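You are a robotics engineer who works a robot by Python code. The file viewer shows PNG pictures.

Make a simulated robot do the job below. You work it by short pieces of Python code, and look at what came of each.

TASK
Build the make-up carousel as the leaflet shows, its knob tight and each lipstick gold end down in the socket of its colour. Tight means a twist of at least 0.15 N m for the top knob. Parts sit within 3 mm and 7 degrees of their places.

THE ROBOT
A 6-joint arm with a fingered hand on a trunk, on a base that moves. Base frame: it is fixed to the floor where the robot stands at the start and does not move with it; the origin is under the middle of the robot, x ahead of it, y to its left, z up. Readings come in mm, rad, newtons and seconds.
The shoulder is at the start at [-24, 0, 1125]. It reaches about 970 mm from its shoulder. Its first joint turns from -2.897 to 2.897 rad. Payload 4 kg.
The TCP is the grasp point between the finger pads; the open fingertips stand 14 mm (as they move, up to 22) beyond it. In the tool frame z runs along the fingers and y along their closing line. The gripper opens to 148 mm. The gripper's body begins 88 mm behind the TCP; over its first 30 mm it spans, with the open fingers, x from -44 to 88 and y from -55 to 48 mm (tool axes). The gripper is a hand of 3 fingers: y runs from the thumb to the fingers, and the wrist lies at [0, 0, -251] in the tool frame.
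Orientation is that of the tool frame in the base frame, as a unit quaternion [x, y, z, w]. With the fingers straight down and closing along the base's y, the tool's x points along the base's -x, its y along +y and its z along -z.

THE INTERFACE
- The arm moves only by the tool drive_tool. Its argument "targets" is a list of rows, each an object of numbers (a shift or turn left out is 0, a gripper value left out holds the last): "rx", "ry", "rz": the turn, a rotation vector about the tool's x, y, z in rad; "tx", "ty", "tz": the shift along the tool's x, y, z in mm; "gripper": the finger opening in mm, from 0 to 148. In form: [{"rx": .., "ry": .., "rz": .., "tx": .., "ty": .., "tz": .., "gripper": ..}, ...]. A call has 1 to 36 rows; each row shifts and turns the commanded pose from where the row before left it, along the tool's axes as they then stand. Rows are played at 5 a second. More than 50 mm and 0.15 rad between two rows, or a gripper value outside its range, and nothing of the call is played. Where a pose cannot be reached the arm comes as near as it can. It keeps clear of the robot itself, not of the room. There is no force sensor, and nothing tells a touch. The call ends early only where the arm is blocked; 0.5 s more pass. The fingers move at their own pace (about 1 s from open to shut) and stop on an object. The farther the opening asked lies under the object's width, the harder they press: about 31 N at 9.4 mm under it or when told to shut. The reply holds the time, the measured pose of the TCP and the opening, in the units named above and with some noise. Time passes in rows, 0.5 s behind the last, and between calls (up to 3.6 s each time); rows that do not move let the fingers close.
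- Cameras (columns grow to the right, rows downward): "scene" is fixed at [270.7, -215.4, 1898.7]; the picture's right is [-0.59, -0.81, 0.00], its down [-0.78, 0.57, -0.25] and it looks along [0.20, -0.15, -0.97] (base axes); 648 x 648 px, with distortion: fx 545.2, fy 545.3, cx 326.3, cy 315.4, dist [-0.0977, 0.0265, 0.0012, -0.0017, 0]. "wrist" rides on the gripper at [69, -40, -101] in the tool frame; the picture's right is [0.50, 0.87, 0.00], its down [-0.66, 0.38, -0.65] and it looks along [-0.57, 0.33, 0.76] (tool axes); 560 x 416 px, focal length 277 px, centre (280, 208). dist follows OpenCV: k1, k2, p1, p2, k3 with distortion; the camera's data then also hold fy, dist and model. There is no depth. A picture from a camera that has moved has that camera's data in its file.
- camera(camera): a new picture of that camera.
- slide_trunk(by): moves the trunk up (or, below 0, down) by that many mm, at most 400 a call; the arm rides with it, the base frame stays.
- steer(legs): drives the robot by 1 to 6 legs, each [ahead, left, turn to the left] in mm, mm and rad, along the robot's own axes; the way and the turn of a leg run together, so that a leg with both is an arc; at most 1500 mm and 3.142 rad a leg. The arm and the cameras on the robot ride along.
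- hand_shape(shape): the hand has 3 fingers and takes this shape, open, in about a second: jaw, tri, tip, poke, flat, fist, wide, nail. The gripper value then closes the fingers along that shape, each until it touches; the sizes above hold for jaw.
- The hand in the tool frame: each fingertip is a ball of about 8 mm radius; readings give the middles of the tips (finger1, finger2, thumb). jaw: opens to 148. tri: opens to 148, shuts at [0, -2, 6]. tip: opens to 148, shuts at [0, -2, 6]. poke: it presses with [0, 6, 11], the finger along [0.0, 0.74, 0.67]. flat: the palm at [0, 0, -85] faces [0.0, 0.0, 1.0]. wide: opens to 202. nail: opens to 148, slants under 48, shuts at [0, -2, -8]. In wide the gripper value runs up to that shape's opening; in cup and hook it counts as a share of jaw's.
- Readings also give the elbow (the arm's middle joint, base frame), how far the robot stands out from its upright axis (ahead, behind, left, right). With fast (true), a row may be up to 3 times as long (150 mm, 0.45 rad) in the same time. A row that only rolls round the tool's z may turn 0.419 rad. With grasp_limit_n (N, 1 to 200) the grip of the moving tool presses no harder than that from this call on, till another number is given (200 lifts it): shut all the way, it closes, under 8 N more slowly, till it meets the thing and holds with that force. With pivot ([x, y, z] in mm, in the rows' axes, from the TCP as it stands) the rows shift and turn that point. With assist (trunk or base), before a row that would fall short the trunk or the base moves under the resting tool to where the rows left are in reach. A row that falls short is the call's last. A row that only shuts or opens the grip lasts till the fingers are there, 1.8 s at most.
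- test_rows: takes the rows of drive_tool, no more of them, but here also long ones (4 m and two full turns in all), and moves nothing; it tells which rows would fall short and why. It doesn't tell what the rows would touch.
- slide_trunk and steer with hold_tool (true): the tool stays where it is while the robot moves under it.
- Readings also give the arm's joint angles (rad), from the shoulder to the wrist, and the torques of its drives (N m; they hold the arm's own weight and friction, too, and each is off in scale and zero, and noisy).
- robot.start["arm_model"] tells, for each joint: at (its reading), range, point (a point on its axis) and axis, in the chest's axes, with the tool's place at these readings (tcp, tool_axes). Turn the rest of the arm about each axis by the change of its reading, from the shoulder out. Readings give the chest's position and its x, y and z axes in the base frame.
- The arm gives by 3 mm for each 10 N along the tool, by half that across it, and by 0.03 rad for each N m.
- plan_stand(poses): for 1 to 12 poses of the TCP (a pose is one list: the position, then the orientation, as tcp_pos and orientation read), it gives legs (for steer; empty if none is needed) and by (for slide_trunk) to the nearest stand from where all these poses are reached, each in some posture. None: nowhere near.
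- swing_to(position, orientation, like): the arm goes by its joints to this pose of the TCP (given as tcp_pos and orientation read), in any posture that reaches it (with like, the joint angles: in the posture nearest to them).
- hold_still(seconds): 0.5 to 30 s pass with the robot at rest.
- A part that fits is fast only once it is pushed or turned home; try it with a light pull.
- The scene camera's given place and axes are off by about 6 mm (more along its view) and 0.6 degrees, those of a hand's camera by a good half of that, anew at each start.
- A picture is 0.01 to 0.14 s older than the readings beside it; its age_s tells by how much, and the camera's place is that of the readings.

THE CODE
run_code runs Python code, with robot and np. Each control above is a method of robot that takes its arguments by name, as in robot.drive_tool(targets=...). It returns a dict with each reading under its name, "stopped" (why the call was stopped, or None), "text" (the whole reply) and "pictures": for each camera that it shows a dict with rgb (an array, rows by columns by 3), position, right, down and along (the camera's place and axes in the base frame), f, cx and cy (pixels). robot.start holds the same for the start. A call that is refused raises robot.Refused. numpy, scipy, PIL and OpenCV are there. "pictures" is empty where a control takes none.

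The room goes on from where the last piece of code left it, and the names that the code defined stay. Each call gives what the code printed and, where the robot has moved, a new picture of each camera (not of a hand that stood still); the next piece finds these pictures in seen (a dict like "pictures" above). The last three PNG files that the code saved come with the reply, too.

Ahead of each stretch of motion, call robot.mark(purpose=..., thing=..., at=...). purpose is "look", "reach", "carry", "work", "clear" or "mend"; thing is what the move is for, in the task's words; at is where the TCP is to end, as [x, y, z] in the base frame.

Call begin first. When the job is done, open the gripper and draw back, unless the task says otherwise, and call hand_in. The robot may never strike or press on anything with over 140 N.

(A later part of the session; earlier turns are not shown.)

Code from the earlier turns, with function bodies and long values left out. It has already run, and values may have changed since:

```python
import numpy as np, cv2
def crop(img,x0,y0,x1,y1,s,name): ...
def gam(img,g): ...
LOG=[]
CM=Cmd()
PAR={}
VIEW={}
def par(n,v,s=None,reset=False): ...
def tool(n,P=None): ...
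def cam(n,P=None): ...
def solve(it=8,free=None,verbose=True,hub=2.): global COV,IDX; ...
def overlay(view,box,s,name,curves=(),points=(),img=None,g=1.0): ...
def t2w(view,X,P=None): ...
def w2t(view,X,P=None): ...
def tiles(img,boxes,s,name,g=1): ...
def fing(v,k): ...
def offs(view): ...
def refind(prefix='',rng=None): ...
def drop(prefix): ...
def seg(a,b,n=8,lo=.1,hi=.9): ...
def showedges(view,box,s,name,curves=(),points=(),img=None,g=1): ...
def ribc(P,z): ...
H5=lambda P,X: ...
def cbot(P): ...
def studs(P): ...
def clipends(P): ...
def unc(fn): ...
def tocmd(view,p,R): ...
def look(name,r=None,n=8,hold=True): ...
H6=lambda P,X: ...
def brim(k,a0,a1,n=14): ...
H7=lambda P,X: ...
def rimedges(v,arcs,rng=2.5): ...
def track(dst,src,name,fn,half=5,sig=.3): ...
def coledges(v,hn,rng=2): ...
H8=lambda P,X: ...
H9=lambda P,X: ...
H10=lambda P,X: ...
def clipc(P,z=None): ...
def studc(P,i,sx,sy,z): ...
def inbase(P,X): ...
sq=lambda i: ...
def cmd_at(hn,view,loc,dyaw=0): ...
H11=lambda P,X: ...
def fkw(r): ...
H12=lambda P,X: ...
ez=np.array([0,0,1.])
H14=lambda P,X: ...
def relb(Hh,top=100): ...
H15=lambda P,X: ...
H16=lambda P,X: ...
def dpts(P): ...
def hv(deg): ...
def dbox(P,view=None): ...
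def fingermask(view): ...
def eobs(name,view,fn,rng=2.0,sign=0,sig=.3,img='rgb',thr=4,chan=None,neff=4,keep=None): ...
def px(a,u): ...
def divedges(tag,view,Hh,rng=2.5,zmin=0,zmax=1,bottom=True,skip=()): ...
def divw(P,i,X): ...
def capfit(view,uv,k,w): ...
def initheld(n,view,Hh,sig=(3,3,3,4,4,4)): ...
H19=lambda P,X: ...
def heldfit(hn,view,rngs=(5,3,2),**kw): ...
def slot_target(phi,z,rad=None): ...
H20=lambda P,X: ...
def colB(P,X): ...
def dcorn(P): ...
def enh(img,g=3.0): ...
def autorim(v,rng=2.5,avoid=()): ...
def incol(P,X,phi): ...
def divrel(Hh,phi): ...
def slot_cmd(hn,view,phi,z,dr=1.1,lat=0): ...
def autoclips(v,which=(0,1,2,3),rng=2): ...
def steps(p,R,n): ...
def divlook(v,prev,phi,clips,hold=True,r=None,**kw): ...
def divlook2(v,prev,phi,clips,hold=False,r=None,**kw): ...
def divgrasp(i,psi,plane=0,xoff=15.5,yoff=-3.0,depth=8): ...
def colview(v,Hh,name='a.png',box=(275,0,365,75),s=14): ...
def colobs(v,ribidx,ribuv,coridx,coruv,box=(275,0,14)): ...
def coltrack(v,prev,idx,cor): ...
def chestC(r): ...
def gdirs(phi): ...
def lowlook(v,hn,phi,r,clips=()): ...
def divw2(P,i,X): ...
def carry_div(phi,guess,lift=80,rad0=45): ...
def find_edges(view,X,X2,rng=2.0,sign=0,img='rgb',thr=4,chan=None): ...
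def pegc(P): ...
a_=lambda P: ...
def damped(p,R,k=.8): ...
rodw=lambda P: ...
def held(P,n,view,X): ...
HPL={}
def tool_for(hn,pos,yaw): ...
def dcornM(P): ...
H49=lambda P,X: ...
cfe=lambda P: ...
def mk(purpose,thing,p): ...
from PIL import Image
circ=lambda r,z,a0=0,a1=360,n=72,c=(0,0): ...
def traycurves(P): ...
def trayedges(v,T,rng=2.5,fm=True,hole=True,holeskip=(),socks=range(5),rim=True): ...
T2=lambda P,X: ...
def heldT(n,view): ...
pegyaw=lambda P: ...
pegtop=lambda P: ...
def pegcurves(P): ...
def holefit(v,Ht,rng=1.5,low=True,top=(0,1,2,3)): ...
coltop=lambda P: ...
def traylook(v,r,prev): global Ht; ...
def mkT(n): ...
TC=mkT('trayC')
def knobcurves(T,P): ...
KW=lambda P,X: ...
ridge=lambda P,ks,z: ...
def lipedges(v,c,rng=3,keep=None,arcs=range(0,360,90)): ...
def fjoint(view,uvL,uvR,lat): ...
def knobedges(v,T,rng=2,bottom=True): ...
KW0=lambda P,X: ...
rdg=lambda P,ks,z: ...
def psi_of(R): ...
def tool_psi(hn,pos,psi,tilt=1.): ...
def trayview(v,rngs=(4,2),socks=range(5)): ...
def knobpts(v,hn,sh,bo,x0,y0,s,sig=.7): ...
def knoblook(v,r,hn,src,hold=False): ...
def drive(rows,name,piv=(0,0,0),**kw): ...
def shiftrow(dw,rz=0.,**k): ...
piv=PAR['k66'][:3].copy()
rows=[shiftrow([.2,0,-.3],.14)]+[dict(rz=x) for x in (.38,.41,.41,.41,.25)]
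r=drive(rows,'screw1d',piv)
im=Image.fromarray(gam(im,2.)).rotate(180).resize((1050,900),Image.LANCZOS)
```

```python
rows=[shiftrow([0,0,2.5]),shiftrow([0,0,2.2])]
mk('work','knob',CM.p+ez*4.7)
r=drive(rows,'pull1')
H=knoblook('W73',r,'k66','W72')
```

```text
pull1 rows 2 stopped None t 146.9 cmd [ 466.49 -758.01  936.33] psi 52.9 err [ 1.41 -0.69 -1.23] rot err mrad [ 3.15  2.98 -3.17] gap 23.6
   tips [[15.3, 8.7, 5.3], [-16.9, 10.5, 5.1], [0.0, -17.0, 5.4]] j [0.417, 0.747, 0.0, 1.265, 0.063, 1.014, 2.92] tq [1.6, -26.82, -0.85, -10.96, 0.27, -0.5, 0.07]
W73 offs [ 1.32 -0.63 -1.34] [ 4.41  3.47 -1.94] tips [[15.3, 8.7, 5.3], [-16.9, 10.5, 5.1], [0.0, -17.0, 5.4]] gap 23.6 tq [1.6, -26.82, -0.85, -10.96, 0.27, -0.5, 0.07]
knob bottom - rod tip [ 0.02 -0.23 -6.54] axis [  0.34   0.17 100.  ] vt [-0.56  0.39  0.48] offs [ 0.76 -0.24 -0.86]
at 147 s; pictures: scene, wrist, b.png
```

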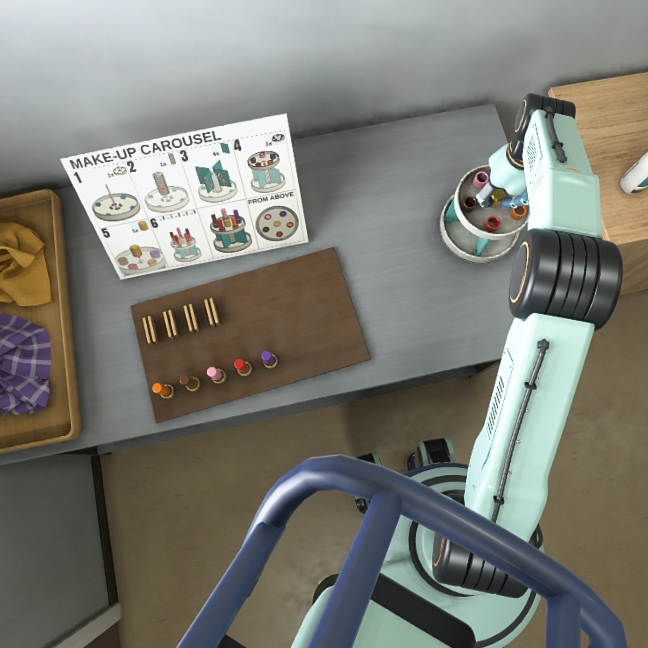

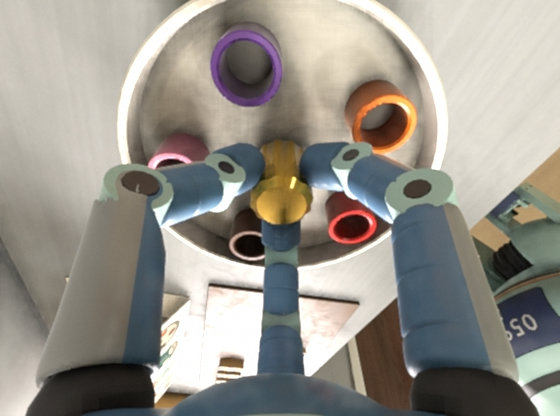

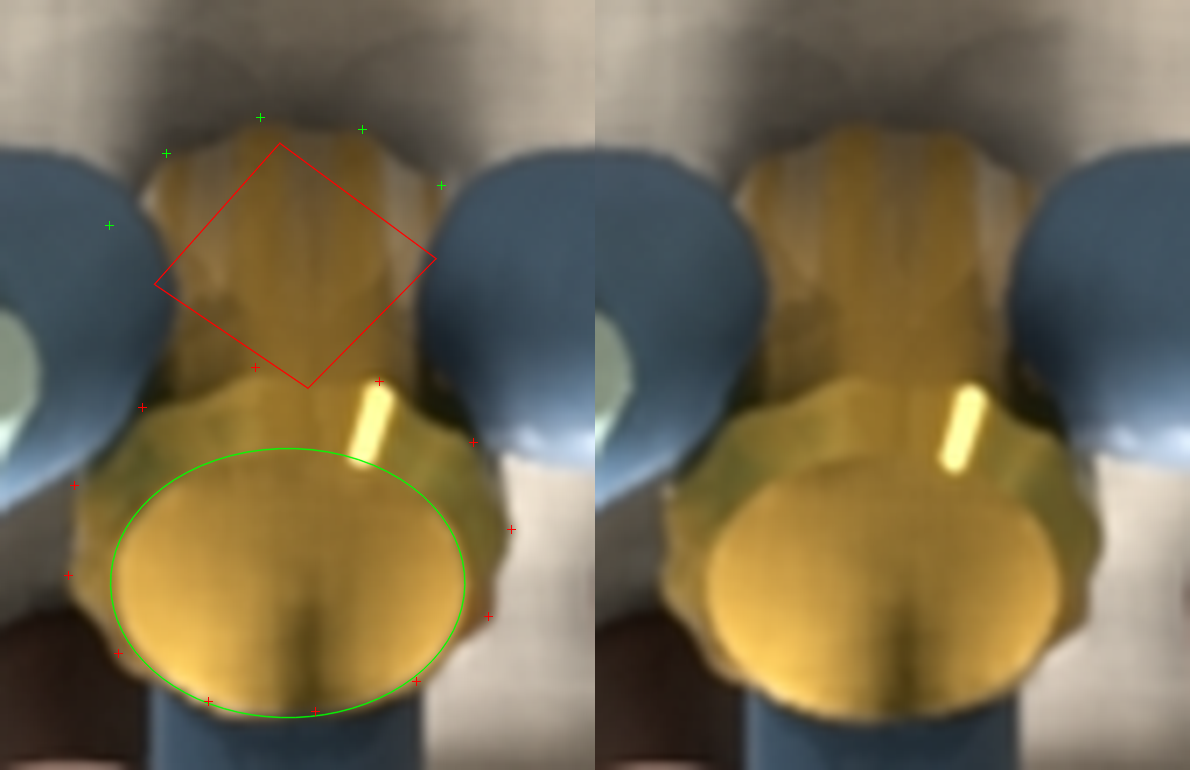

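```python
rod=rodw(PAR)[1]
tgt=np.array([rod[0]-.9,rod[1]+.25,934.6])
back=[.30]+[.415]*12+[.40]
rows=[dict(gripper=41),shiftrow(tgt-CM.p,-.14)]+[dict(rz=-x) for x in back];print(sum(back)+.14)
mk('work','knob',tgt)
r=drive(rows,'back1')
def knobfree(v,r):
    w=look(v,r,hold=False);M=fingermask(v);M[135:230,245:318]=True
    for g in (4,2):
        trayedges(v,TC,g,fm=True,hole=False,rim=False)
        for a0 in range(0,360,45):
            eobs(f'{v} tro{a0}',v,lambda P,a0=a0:TC(P,circ(P['tRo'][0],P['tzr'][0],a0,a0+45,8)),g,-1,.3,neff=2,keep=lambda e,n:~px(M,e)&(e[:,1]<150)|~px(M,e)&(e[:,1]>235),thr=8,img='dark')
        solve(free=['vt_'+v,'vr_'+v],verbose=False)
    n='kz'+v[1:];par(n,[0,0,knobz[-1]],(.25,.25,3),True)
    K=lambda P,X:np.atleast_2d(np.array(X,float))+rodw(P)[1]+P[n]
    for g in (3,2,1.5): knobedges(v,K,g);solve(free=[n],verbose=False)
    knobz.append(PAR[n][2]);print('knob - rod tip',PAR[n],'in tool',w2t(v,K(PAR,[[0,0,0]]))[0],'vt',PAR['vt_'+v],'vr',PAR['vr_'+v],'offs',offs(v)[0])
    showedges(v,(200,100,360,250),6,'b.png',[K(PAR,circ(PAR['kr'][0],0)),K(PAR,circ(PAR['kr'][0],PAR['khs'][0]))]);return K
knobz=[-6.8]
K=knobfree('W74',r)
```

```text
5.819999999999999
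back1 rows 16 stopped None t 151.3 cmd [ 466.71 -756.4   934.6 ] psi 26.4 err [ 1.19 -1.    1.2 ] rot err mrad [ 2.86 -2.08 -0.23] gap 41.5
   tips [[24.9, 15.2, 5.5], [-25.4, 13.7, 6.3], [-0.4, -28.3, 5.8]] j [0.415, 0.744, 0.0, 1.271, 0.066, 1.009, -2.901] tq [1.73, -23.37, -0.47, -8.48, 0.07, 0.13, 0.06]
W74 offs [ 1.57 -0.38  0.99] [ 2.58 -1.59 -0.2 ] tips [[24.9, 15.2, 5.5], [-25.4, 13.7, 6.3], [-0.4, -28.3, 5.8]] gap 41.5 tq [1.73, -23.37, -0.47, -8.48, 0.07, 0.13, 0.06]
knob - rod tip [-0.36  0.22 -6.16] in tool [ 0.46  0.32 28.66] vt [-0.44  0.26  0.25] vr [-1.95  2.07 -1.05] offs [ 1.13 -0.12  1.24]
at 151 s; pictures: scene, wrist, b.png
```

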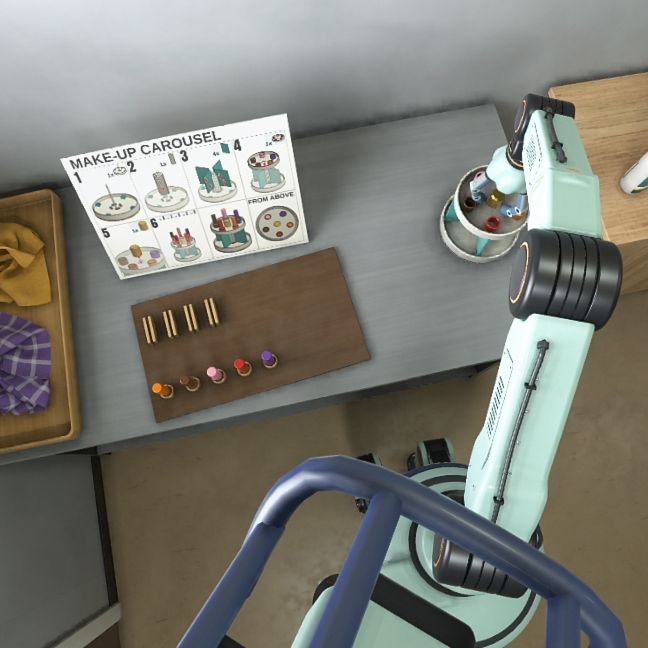

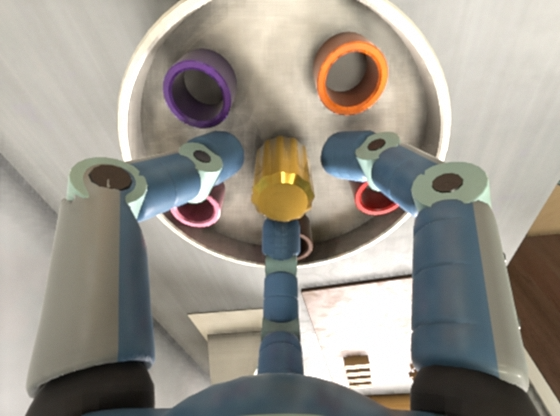

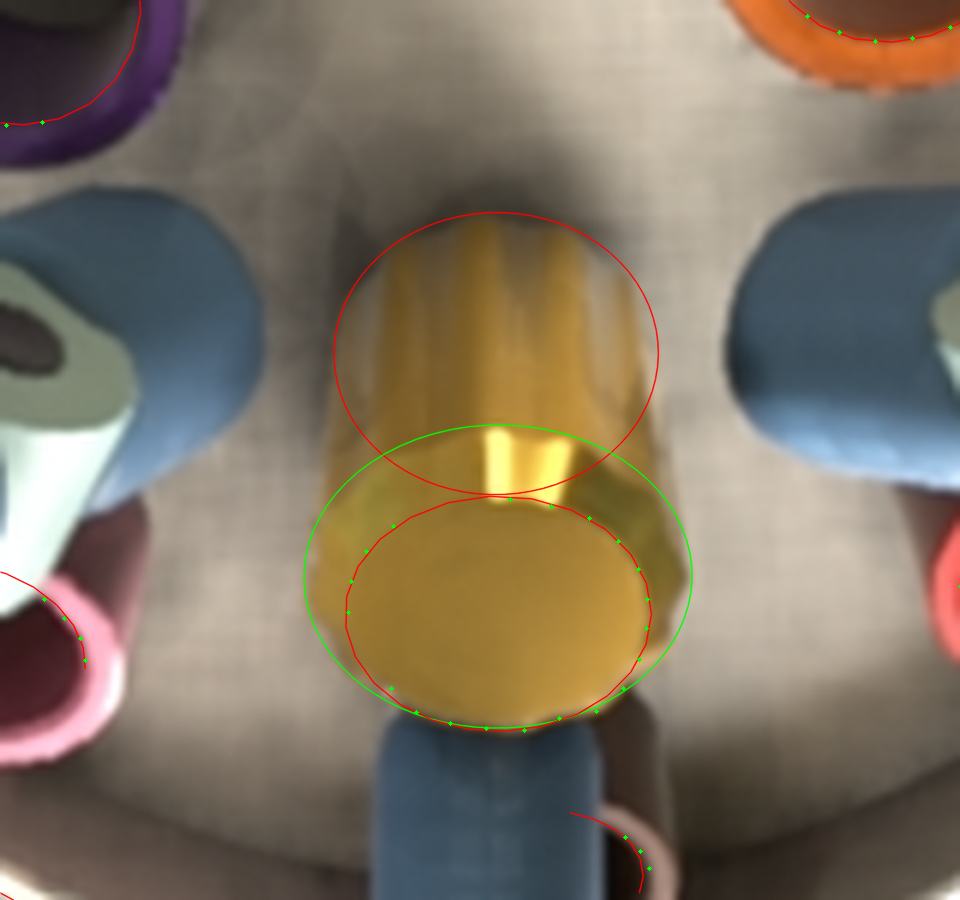

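```python
fw=[.30]+[.415]*12+[.40]
rows=[dict(tx=.3,ty=.25,gripper=33),dict(gripper=0),dict(),dict(tz=1.5,rz=.14)]+[dict(rz=x) for x in fw]
rows[2]=dict(tx=0.)
mk('work','knob',CM.p-ez*1.5)
r=drive(rows,'screw2',grasp_limit_n=15)
K=knobfree('W75',r)
```

```text
screw2 rows 18 stopped None t 156.3 cmd [ 466.33 -756.31  933.1 ] psi 52.9 err [ 0.77 -0.19  0.6 ] rot err mrad [ 1.36  2.09 -4.96] gap 26.6
   tips [[16.0, 9.1, 5.5], [-16.3, 8.7, 5.0], [-0.2, -18.5, 5.6]] j [0.415, 0.744, 0.0, 1.274, 0.063, 1.004, 2.925] tq [1.65, -24.18, -0.72, -8.24, 0.01, -0.06, 0.11]
W75 offs [ 0.83 -0.23  1.14] [ 1.73  2.02 -5.15] tips [[16.0, 9.1, 5.5], [-16.3, 8.7, 5.0], [-0.2, -18.5, 5.6]] gap 26.6 tq [1.65, -24.18, -0.72, -8.24, 0.01, -0.06, 0.11]
knob - rod tip [-0.09 -0.05 -7.21] in tool [-0.13 -0.44 28.41] vt [0.06 0.06 0.31] vr [-3.19  2.08  0.82] offs [ 0.89 -0.17  1.45]
at 156 s; pictures: scene, wrist, b.png
```

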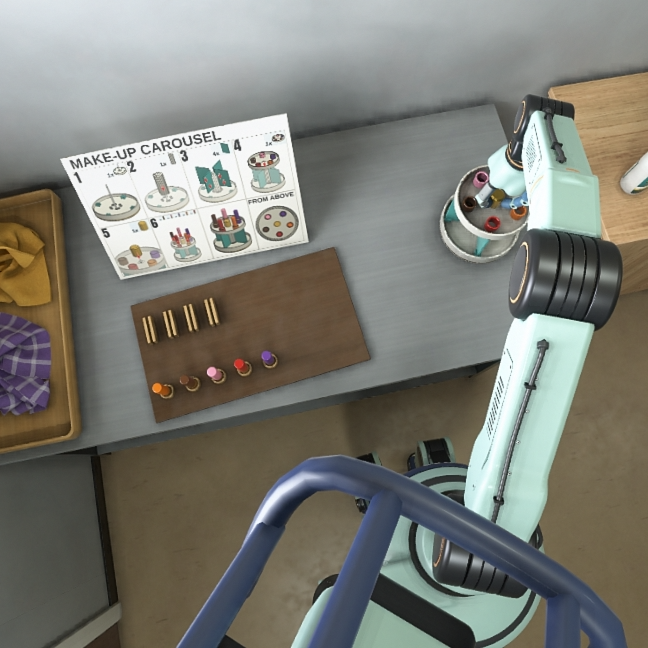

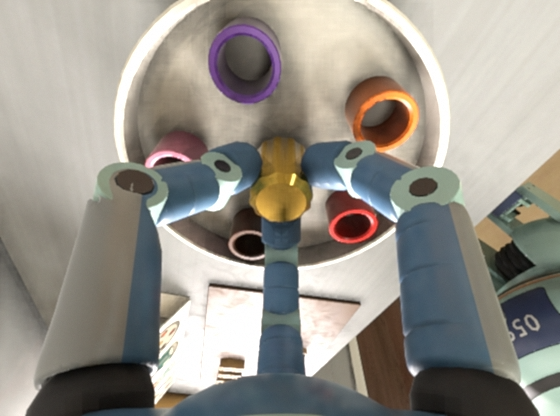

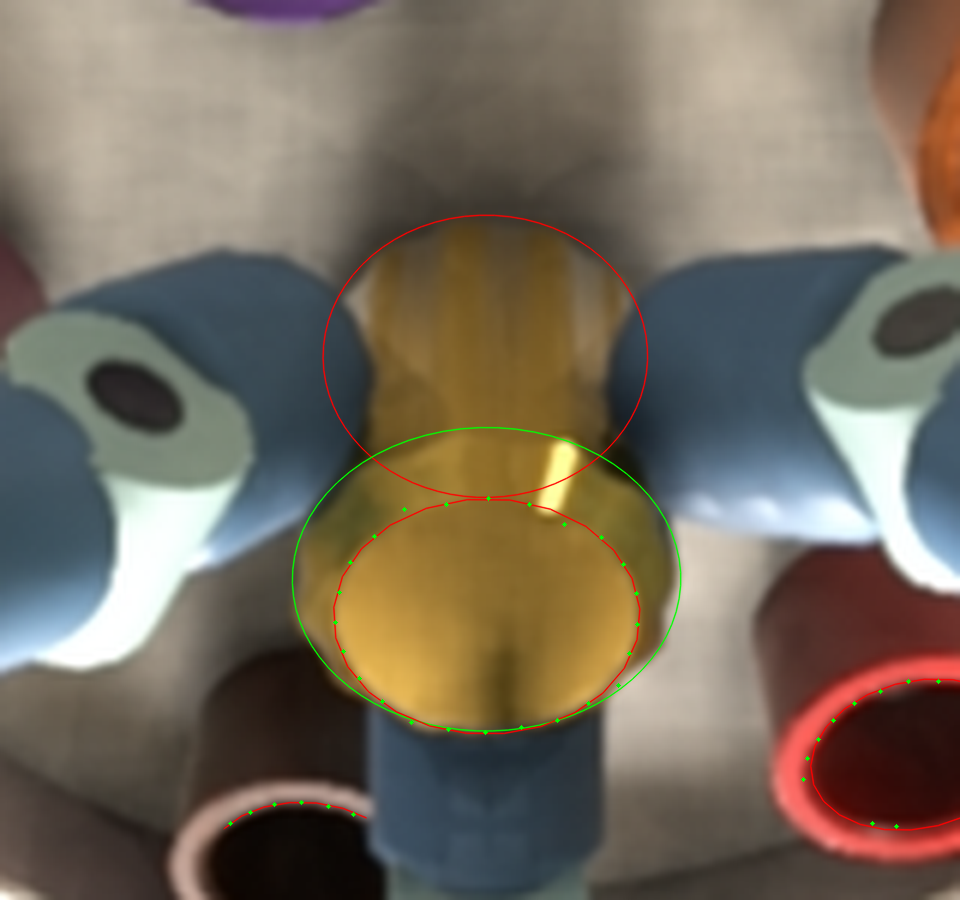

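```python
bk=[.33]+[.415]*12+[.30,.21];print(sum(bk))
bk=[.42*0+.415]*14;bk[0]=.41;print(sum(bk))
def back(name):
    mk('work','knob',CM.p)
    return drive([dict(gripper=41)]+[dict(rz=-x) for x in bk],name)
r=back('back2')
K=knobfree('W76',r)
```

```text
5.819999999999999
5.805
back2 rows 15 stopped None t 160.4 cmd [ 466.33 -756.31  933.1 ] psi 25.5 err [ 0.27 -0.09  1.  ] rot err mrad [-0.43  3.31  0.68] gap 43.4
   tips [[25.1, 14.4, 6.1], [-25.3, 13.7, 5.4], [0.1, -29.2, 4.5]] j [0.415, 0.74, 0.0, 1.279, 0.061, 1.0, -2.885] tq [1.82, -23.26, -0.75, -8.35, 0.17, 0.06, 0.04]
W76 offs [ 0.65 -0.04  0.97] [-1.76  2.06  1.62] tips [[25.1, 14.4, 6.1], [-25.3, 13.7, 5.4], [0.1, -29.2, 4.5]] gap 43.4 tq [1.82, -23.26, -0.75, -8.35, 0.17, 0.06, 0.04]
knob - rod tip [-0.21  0.08 -7.21] in tool [-0.48 -0.5  28.59] vt [-0.07  0.15  0.67] vr [-2.22  2.59 -3.11] offs [0.58 0.12 1.64]
at 160 s; pictures: scene, wrist, b.png
```

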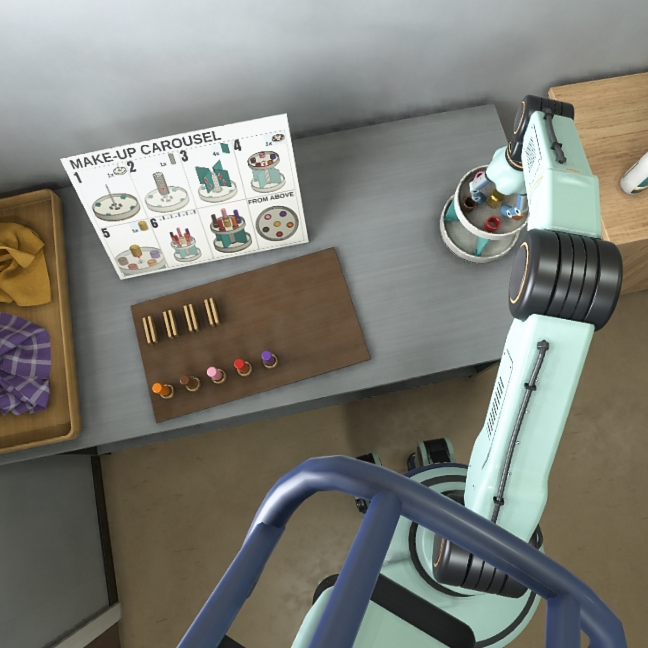

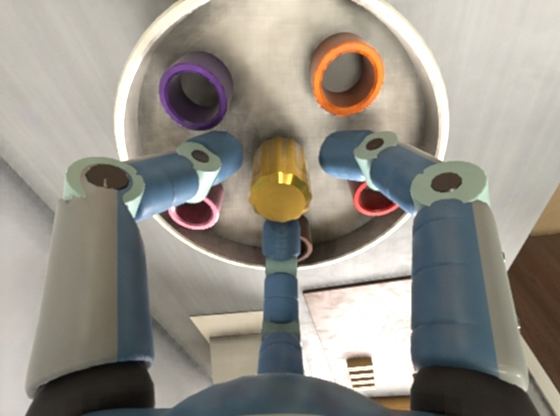

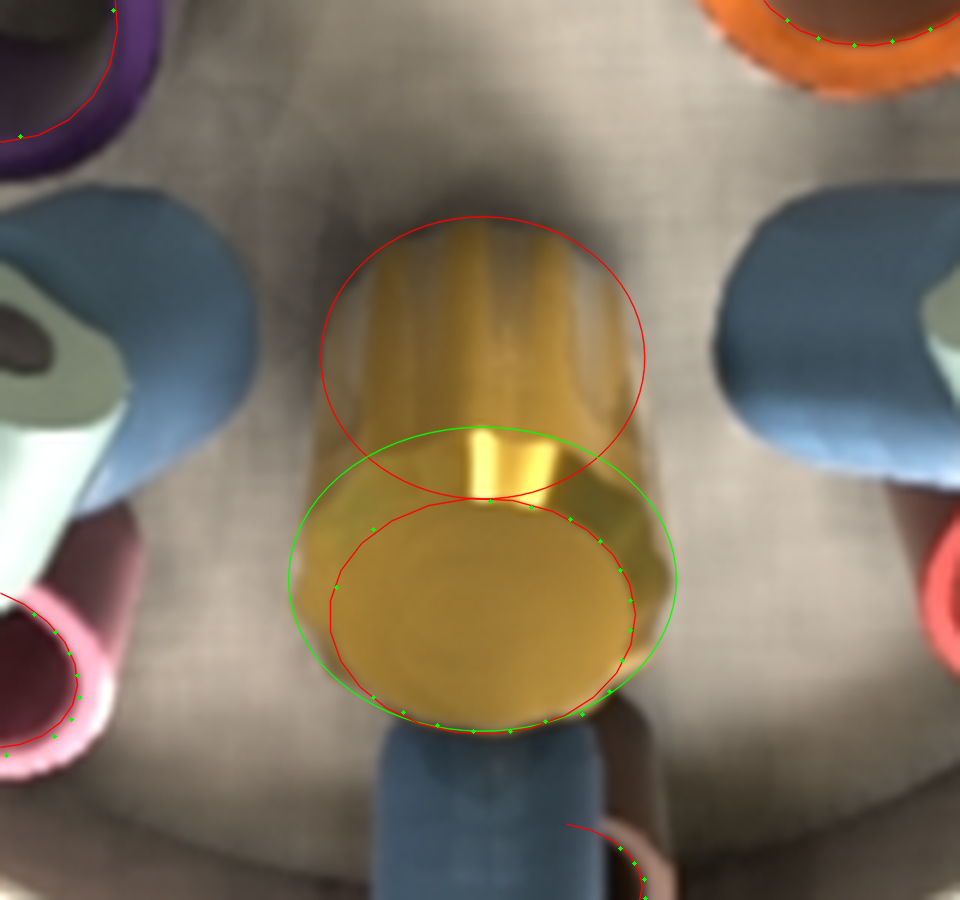

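```python
mk('work','knob',CM.p-ez*1.8)
rows=[dict(gripper=0),dict(tx=0.),dict(tz=1.8,rz=.14)]+[dict(rz=x) for x in [.35]+[.415]*6]
r=drive(rows,'screw3a',grasp_limit_n=12)
if abs(r['joint torques'][6]-.07)<.12:
    r=drive([dict(rz=x) for x in [.36]+[.415]*5+[.39]],'screw3b')
K=knobfree('W77',r)
```

```text
screw3a rows 10 stopped None t 163.5 cmd [ 466.33 -756.31  931.3 ] psi -145.2 err [ 2.37 -0.79  1.3 ] rot err mrad [ 2.96 -1.9   0.73] gap 25.9
   tips [[16.0, 9.4, 5.0], [-17.1, 10.5, 4.7], [0.2, -18.7, 4.8]] j [0.415, 0.747, 0.0, 1.272, 0.066, 1.004, 0.094] tq [3.14, -23.74, -0.59, -7.74, -0.23, 0.06, 0.05]
screw3b rows 7 stopped None t 165.3 cmd [ 466.33 -756.31  931.3 ] psi 52.9 err [-0.03 -1.39  1.9 ] rot err mrad [-3.11  2.1  -1.37] gap 25.5
   tips [[16.0, 9.4, 5.0], [-17.1, 10.5, 4.7], [0.2, -18.7, 4.8]] j [0.415, 0.745, 0.0, 1.279, 0.059, 0.998, 2.923] tq [1.6, -22.59, -0.79, -8.19, 0.26, 0.05, 0.09]
W77 offs [ 0.57 -0.61  1.98] [-2.24  1.63 -1.9 ] tips [[16.0, 9.4, 5.0], [-17.1, 10.5, 4.7], [0.2, -18.7, 4.8]] gap 25.5 tq [1.6, -22.59, -0.79, -8.19, 0.26, 0.05, 0.09]
knob - rod tip [-0.23 -0.   -8.23] in tool [-0.79 -0.46 27.73] vt [-0.27  0.13 -0.43] vr [-4.73  1.25  1.28] offs [ 0.3  -0.48  1.55]
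at 165 s; pictures: scene, wrist, b.png
```

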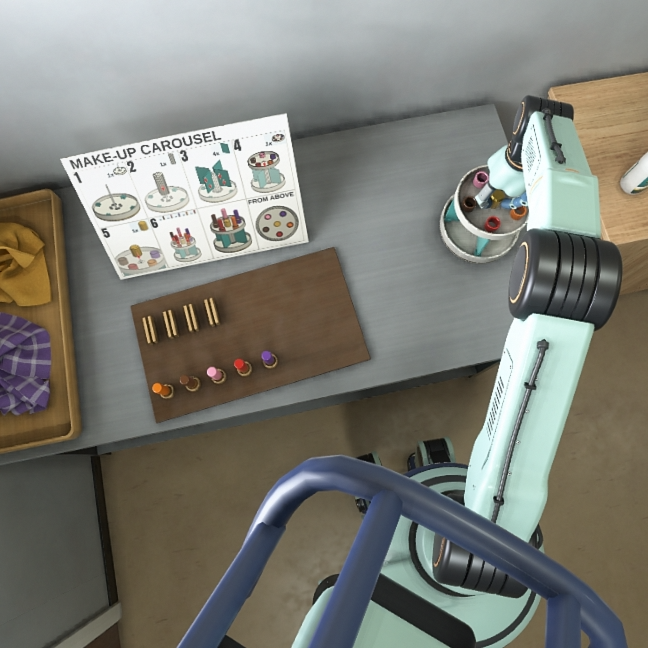

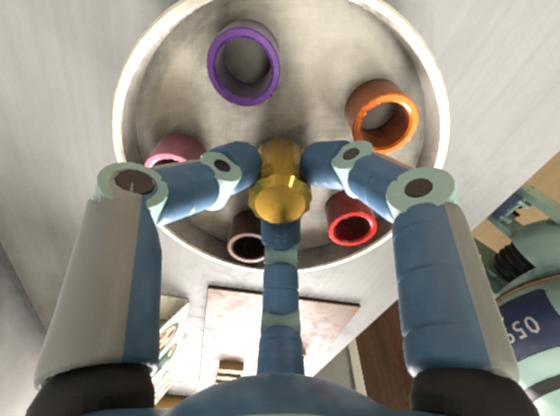

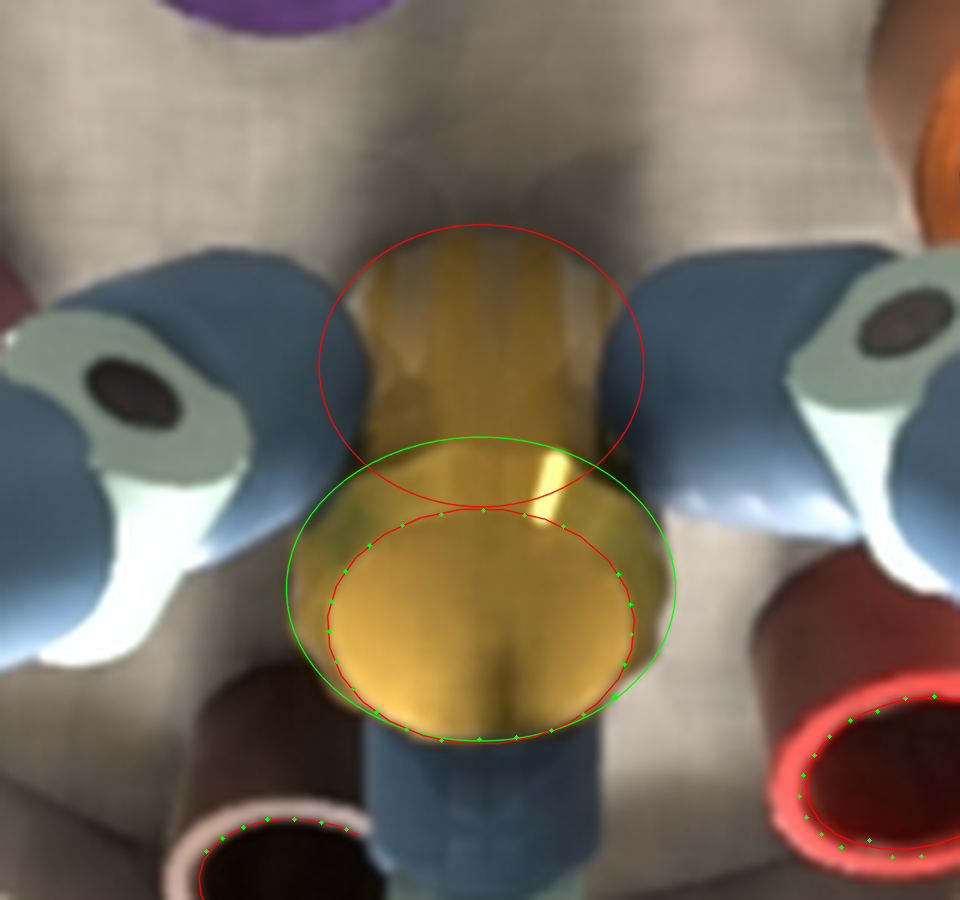

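```python
def back(name,up=1.5,d=(0,0)):
    mk('work','knob',CM.p+ez*up)
    rows=[dict(gripper=41),shiftrow([d[0],d[1],up],-.14)]+[dict(rz=-x) for x in [.36]+[.415]*12+[.325]]
    return drive(rows,name)
def stroke(name,press=2.5,lim=12):
    mk('work','knob',CM.p-ez*press)
    parts=[[dict(gripper=0),dict(tx=0.),dict(tz=press,rz=.14)]+[dict(rz=x) for x in (.36,.415,.415,.35)]]+[[dict(rz=x) for x in (.33,.415,.415,.215)]]*3
    for i,rows in enumerate(parts):
        r=drive(rows,f'{name}{i}',**({'grasp_limit_n':lim} if i==0 else {}))
        if abs(r['joint torques'][6]-.07)>.12 or r['stopped']: print('torque up');break
    return r
r=back('back3',1.5,(.25,0))
K=knobfree('W78',r)
r=stroke('screw4')
K=knobfree('W79',r)
```

```text
back3 rows 16 stopped None t 169.6 cmd [ 466.58 -756.31  932.8 ] psi 25.5 err [0.92 0.41 2.1 ] rot err mrad [-0.43  3.31  0.68] gap 41.2
   tips [[23.9, 15.5, 6.4], [-23.7, 14.5, 6.1], [-0.8, -27.4, 6.7]] j [0.414, 0.745, 0.0, 1.271, 0.061, 1.007, -2.883] tq [1.89, -23.18, -0.78, -7.93, 0.09, -0.05, 0.09]
W78 offs [1.16 0.17 1.82] [0.65 3.37 0.99] tips [[23.9, 15.5, 6.4], [-23.7, 14.5, 6.1], [-0.8, -27.4, 6.7]] gap 41.2 tq [1.89, -23.18, -0.78, -7.93, 0.09, -0.05, 0.09]
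knob - rod tip [-0.2   0.18 -8.09] in tool [ 0.07  0.19 29.5 ] vt [ 0.01 -0.41  0.14] vr [-2.8   2.43 -2.43] offs [ 1.16 -0.23  1.96]
screw40 rows 7 stopped None t 172.3 cmd [ 466.58 -756.32  930.3 ] psi -70.8 err [ 1.72 -0.88  2.3 ] rot err mrad [ 0.67  6.62 -3.29] gap 24.1
   tips [[16.6, 9.0, 4.1], [-14.3, 9.6, 6.4], [-0.7, -18.9, 4.7]] j [0.414, 0.749, 0.0, 1.271, 0.061, 1.005, -1.199] tq [1.47, -21.87, -0.77, -7.2, 0.06, -0.04, 0.13]
screw41 rows 4 stopped None t 173.5 cmd [ 466.58 -756.32  930.3 ] psi -149.5 err [ 1.22 -0.48  2.1 ] rot err mrad [-0.6   3.27 -3.42] gap 24.1
   tips [[16.6, 9.0, 4.1], [-15.7, 8.2, 5.2], [-0.7, -18.9, 4.7]] j [0.414, 0.745, 0.0, 1.276, 0.058, 1.0, 0.18] tq [0.84, -22.19, -0.74, -7.0, 0.31, -0.04, 0.14]
screw42 rows 4 stopped None t 174.6 cmd [ 466.58 -756.32  930.3 ] psi 131.7 err [1.12 1.22 2.1 ] rot err mrad [-1.37  0.23 -3.51] gap 24.1
   tips [[16.6, 9.0, 4.1], [-15.7, 8.2, 5.2], [-0.7, -18.9, 4.7]] j [0.414, 0.745, 0.0, 1.279, 0.059, 0.998, 1.552] tq [1.71, -22.03, -0.86, -7.35, 0.22, 0.06, 0.04]
screw43 rows 4 stopped None t 175.8 cmd [ 466.58 -756.32  930.3 ] psi 52.9 err [1.52 1.42 1.8 ] rot err mrad [-1.33  2.99 -3.16] gap 24.1
   tips [[16.6, 9.0, 4.1], [-15.7, 8.2, 5.2], [-0.7, -18.9, 4.7]] j [0.414, 0.747, 0.0, 1.276, 0.058, 1.0, 2.929] tq [1.58, -21.78, -0.8, -7.08, 0.02, 0.14, 0.07]
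W79 offs [1.26 0.71 0.99] [-1.67  4.12 -3.52] tips [[16.6, 9.0, 4.1], [-15.7, 8.2, 5.2], [-0.7, -18.9, 4.7]] gap 24.1 tq [1.58, -21.78, -0.8, -7.08, 0.02, 0.14, 0.07]
knob - rod tip [-0.16 -0.01 -9.22] in tool [ 0.27 -0.22 28.42] vt [-0.19 -0.53  1.26] vr [-4.07  2.39  0.84] offs [1.06 0.18 2.25]
at 176 s; pictures: scene, wrist, b.png
```

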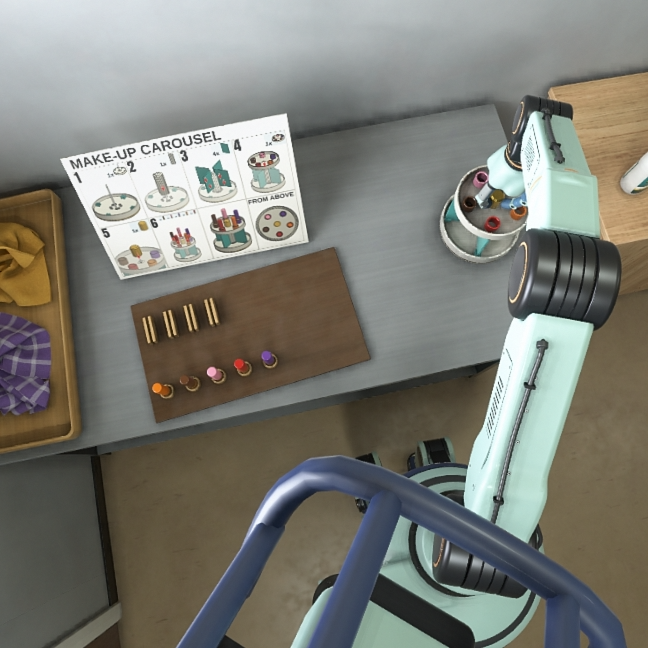

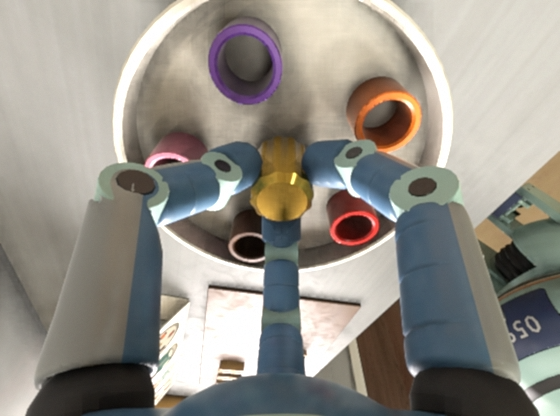

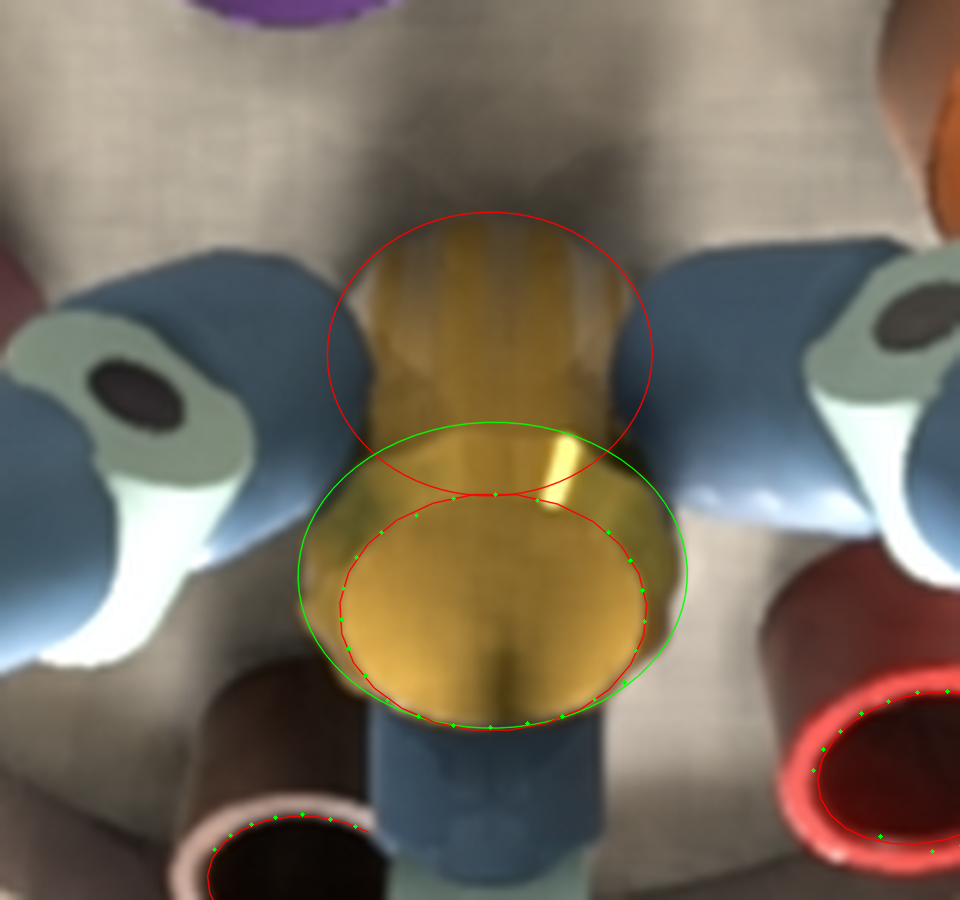

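```python
r=back('back4',2.0)
K=knobfree('W80',r)
r=stroke('screw5',3.2)
K=knobfree('W81',r)
```

```text
back4 rows 16 stopped None t 180.0 cmd [ 466.58 -756.32  932.3 ] psi 25.5 err [ 2.12 -1.08  0.9 ] rot err mrad [1.97 1.8  4.58] gap 41.0
   tips [[24.6, 13.4, 5.8], [-25.4, 15.8, 6.7], [-0.1, -29.2, 5.5]] j [0.415, 0.747, 0.0, 1.271, 0.061, 1.005, -2.887] tq [1.89, -23.8, -0.69, -7.69, 0.11, -0.05, 0.1]
W80 offs [ 2.23 -1.4   1.34] [1.97 2.19 3.48] tips [[24.6, 13.4, 5.8], [-25.4, 15.8, 6.7], [-0.1, -29.2, 5.5]] gap 41.0 tq [1.89, -23.8, -0.69, -7.69, 0.11, -0.05, 0.1]
knob - rod tip [-0.05  0.13 -9.12] in tool [ 0.12  0.74 29.64] vt [-0.6   0.62  0.23] vr [-3.08  4.95 -2.9 ] offs [ 1.63 -0.78  1.56]
screw50 rows 7 stopped None t 182.5 cmd [ 466.58 -756.32  929.1 ] psi -70.8 err [1.32 0.02 2.7 ] rot err mrad [-3.28  4.51  2.29] gap 23.5
   tips [[17.3, 9.0, 6.1], [-16.4, 10.2, 5.2], [0.8, -18.4, 6.2]] j [0.414, 0.749, 0.0, 1.272, 0.056, 1.002, -1.203] tq [0.92, -20.68, -0.66, -7.91, 0.35, -0.5, 0.12]
screw51 rows 4 stopped None t 183.6 cmd [ 466.58 -756.32  929.1 ] psi -149.5 err [ 0.42 -0.38  2.5 ] rot err mrad [-1.47 -1.12  4.83] gap 23.6
   tips [[17.0, 8.1, 5.7], [-16.4, 10.2, 5.2], [0.8, -18.4, 6.2]] j [0.414, 0.745, 0.0, 1.279, 0.061, 0.997, 0.166] tq [1.96, -21.19, -0.72, -6.62, 0.21, -0.02, 0.2]
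torque up
W81 offs [ 0.52 -0.34  2.78] [-0.61 -1.02  4.91] tips [[17.0, 8.1, 5.7], [-16.4, 10.2, 5.2], [0.8, -18.4, 6.2]] gap 23.6 tq [1.96, -21.19, -0.72, -6.62, 0.21, -0.02, 0.2]
knob - rod tip [-0.35 -0.01 -9.67] in tool [ 0.41  0.38 28.38] vt [-0.37  0.09  0.19] vr [1.87 1.32 4.41] offs [ 0.15 -0.25  2.96]
at 184 s; pictures: scene, wrist, b.png
```

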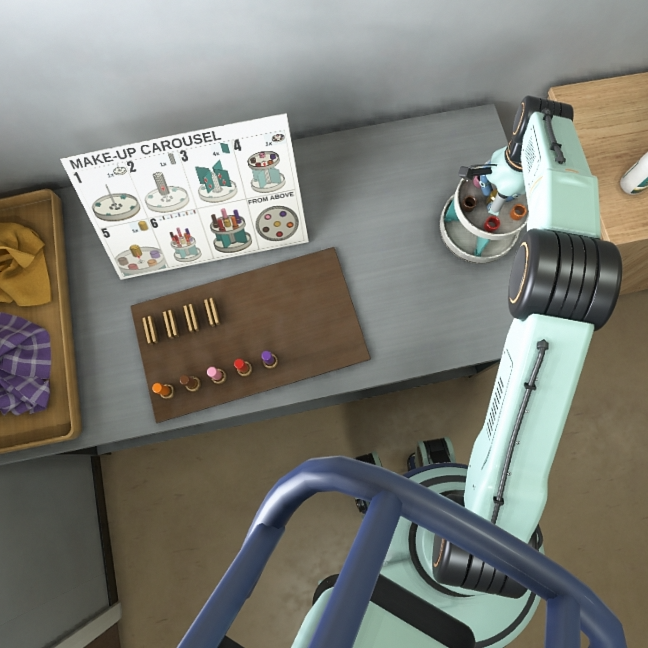

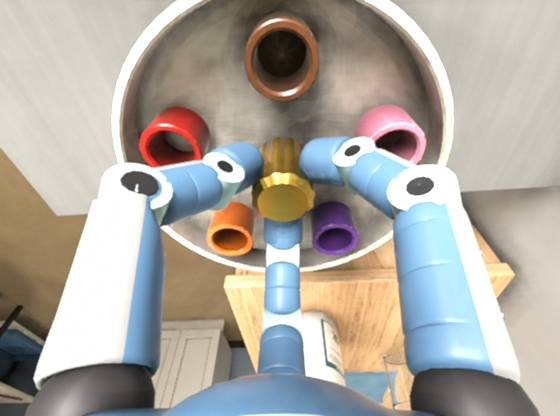

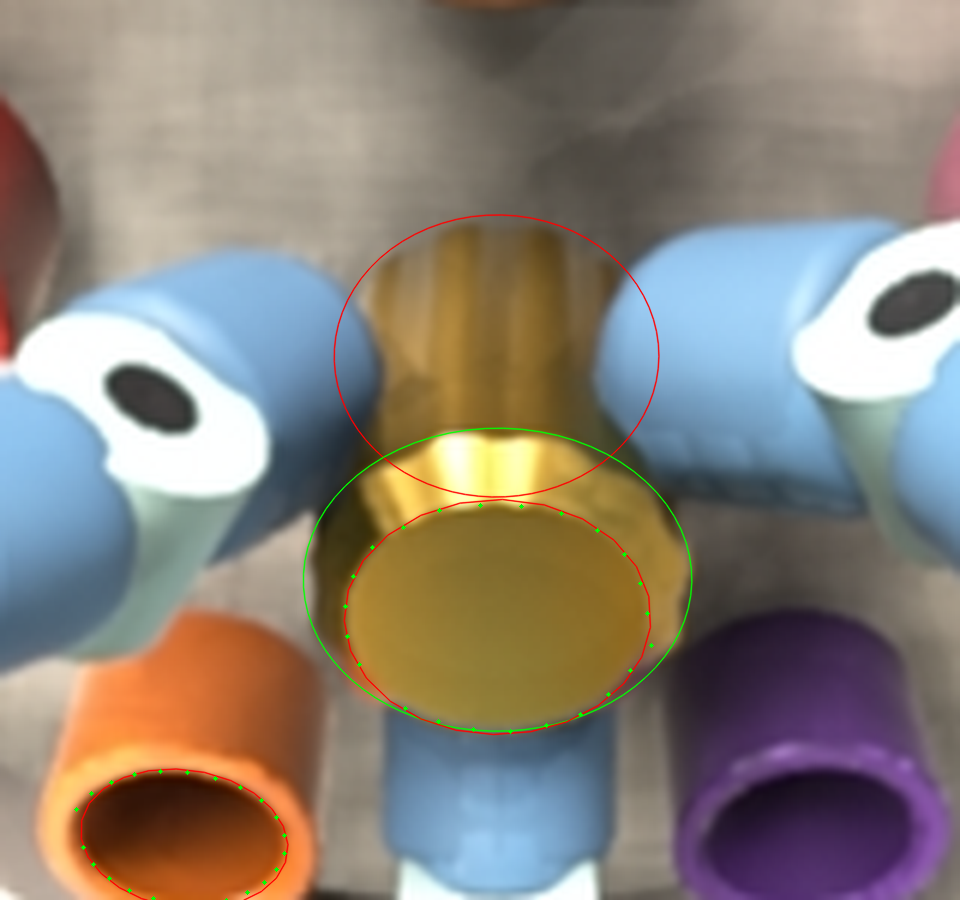

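```python
c=robot.camera(camera='wrist');print({k:v for k,v in c.items() if k not in('pictures',)})
def tq7(n=4):
    rs=[robot.hold_still(seconds=.5) for _ in range(n)]
    a=np.array([q['joint torques'][6] for q in rs]);print('t7',a,a.mean().round(3),'q7',[q['joint angles'][6] for q in rs],'gap',rs[-1]['finger_gap']);return rs[-1]
```

```text
{'stopped': None, 'text': 'taken', 'taken': ''}
at 184 s; pictures: none, as the robot has not moved
```

```python
print([ (n,r_['joint torques'][6],r_['joint angles'][6]) for n,r_ in LOG[-22:]])
def tstep(v,ang,lim=None,press=0):
    mk('work','knob',CM.p-ez*press)
    rows=[dict(rz=ang/2,tz=press),dict(rz=ang/2)]
    r=drive(rows,v+'t',**({'grasp_limit_n':lim} if lim else {}));K=knobfree(v,r);return r
r=tstep('W82',.21,20,1.)
a=overlay('W81',(235,125,330,235),6,None);b=overlay('W82',(235,125,330,235),6,None);Image.fromarray(np.hstack([a,b])).save('a.png')
```

```text
[('knobgrip', 0.06, -0.414), ('knobcarry', 0.09, -2.922), ('knoblow', 0.09, -2.923), ('knobon', 0.03, -2.927), ('screw1a', 0.12, -0.833), ('screw1b', 0.15, -0.712), ('screw1c', 0.06, 0.925), ('screw1d', 0.02, 2.92), ('pull1', 0.07, 2.92), ('back1', 0.06, -2.901), ('screw2', 0.11, 2.925), ('back2', 0.04, -2.885), ('screw3a', 0.05, 0.094), ('screw3b', 0.09, 2.923), ('back3', 0.09, -2.883), ('screw40', 0.13, -1.199), ('screw41', 0.14, 0.18), ('screw42', 0.04, 1.552), ('screw43', 0.07, 2.929), ('back4', 0.1, -2.887), ('screw50', 0.12, -1.203), ('screw51', 0.2, 0.166)]
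W82t rows 2 stopped None t 184.4 cmd [ 466.58 -756.32  928.1 ] psi -161.6 err [ 0.62 -0.28  3.2 ] rot err mrad [ 0.78 -2.56  3.66] gap 23.2
   tips [[16.6, 8.1, 5.1], [-16.4, 10.2, 5.2], [0.3, -18.2, 4.4]] j [0.415, 0.745, 0.0, 1.281, 0.065, 0.993, 0.375] tq [1.72, -21.06, -0.67, -6.78, 0.27, 0.0, 0.21]
W82 offs [0.46 0.29 3.18] [-0.44 -2.37  4.94] tips [[16.6, 8.1, 5.1], [-16.4, 10.2, 5.2], [0.3, -18.2, 4.4]] gap 23.2 tq [1.72, -21.06, -0.67, -6.78, 0.27, 0.0, 0.21]
knob - rod tip [-0.54  0.09 -9.82] in tool [ 0.1   0.21 28.26] vt [-0.17 -0.38  0.51] vr [1.15 0.14 8.62] offs [ 0.29 -0.09  3.69]
at 184 s; pictures: scene, wrist, b.png, a.png
```

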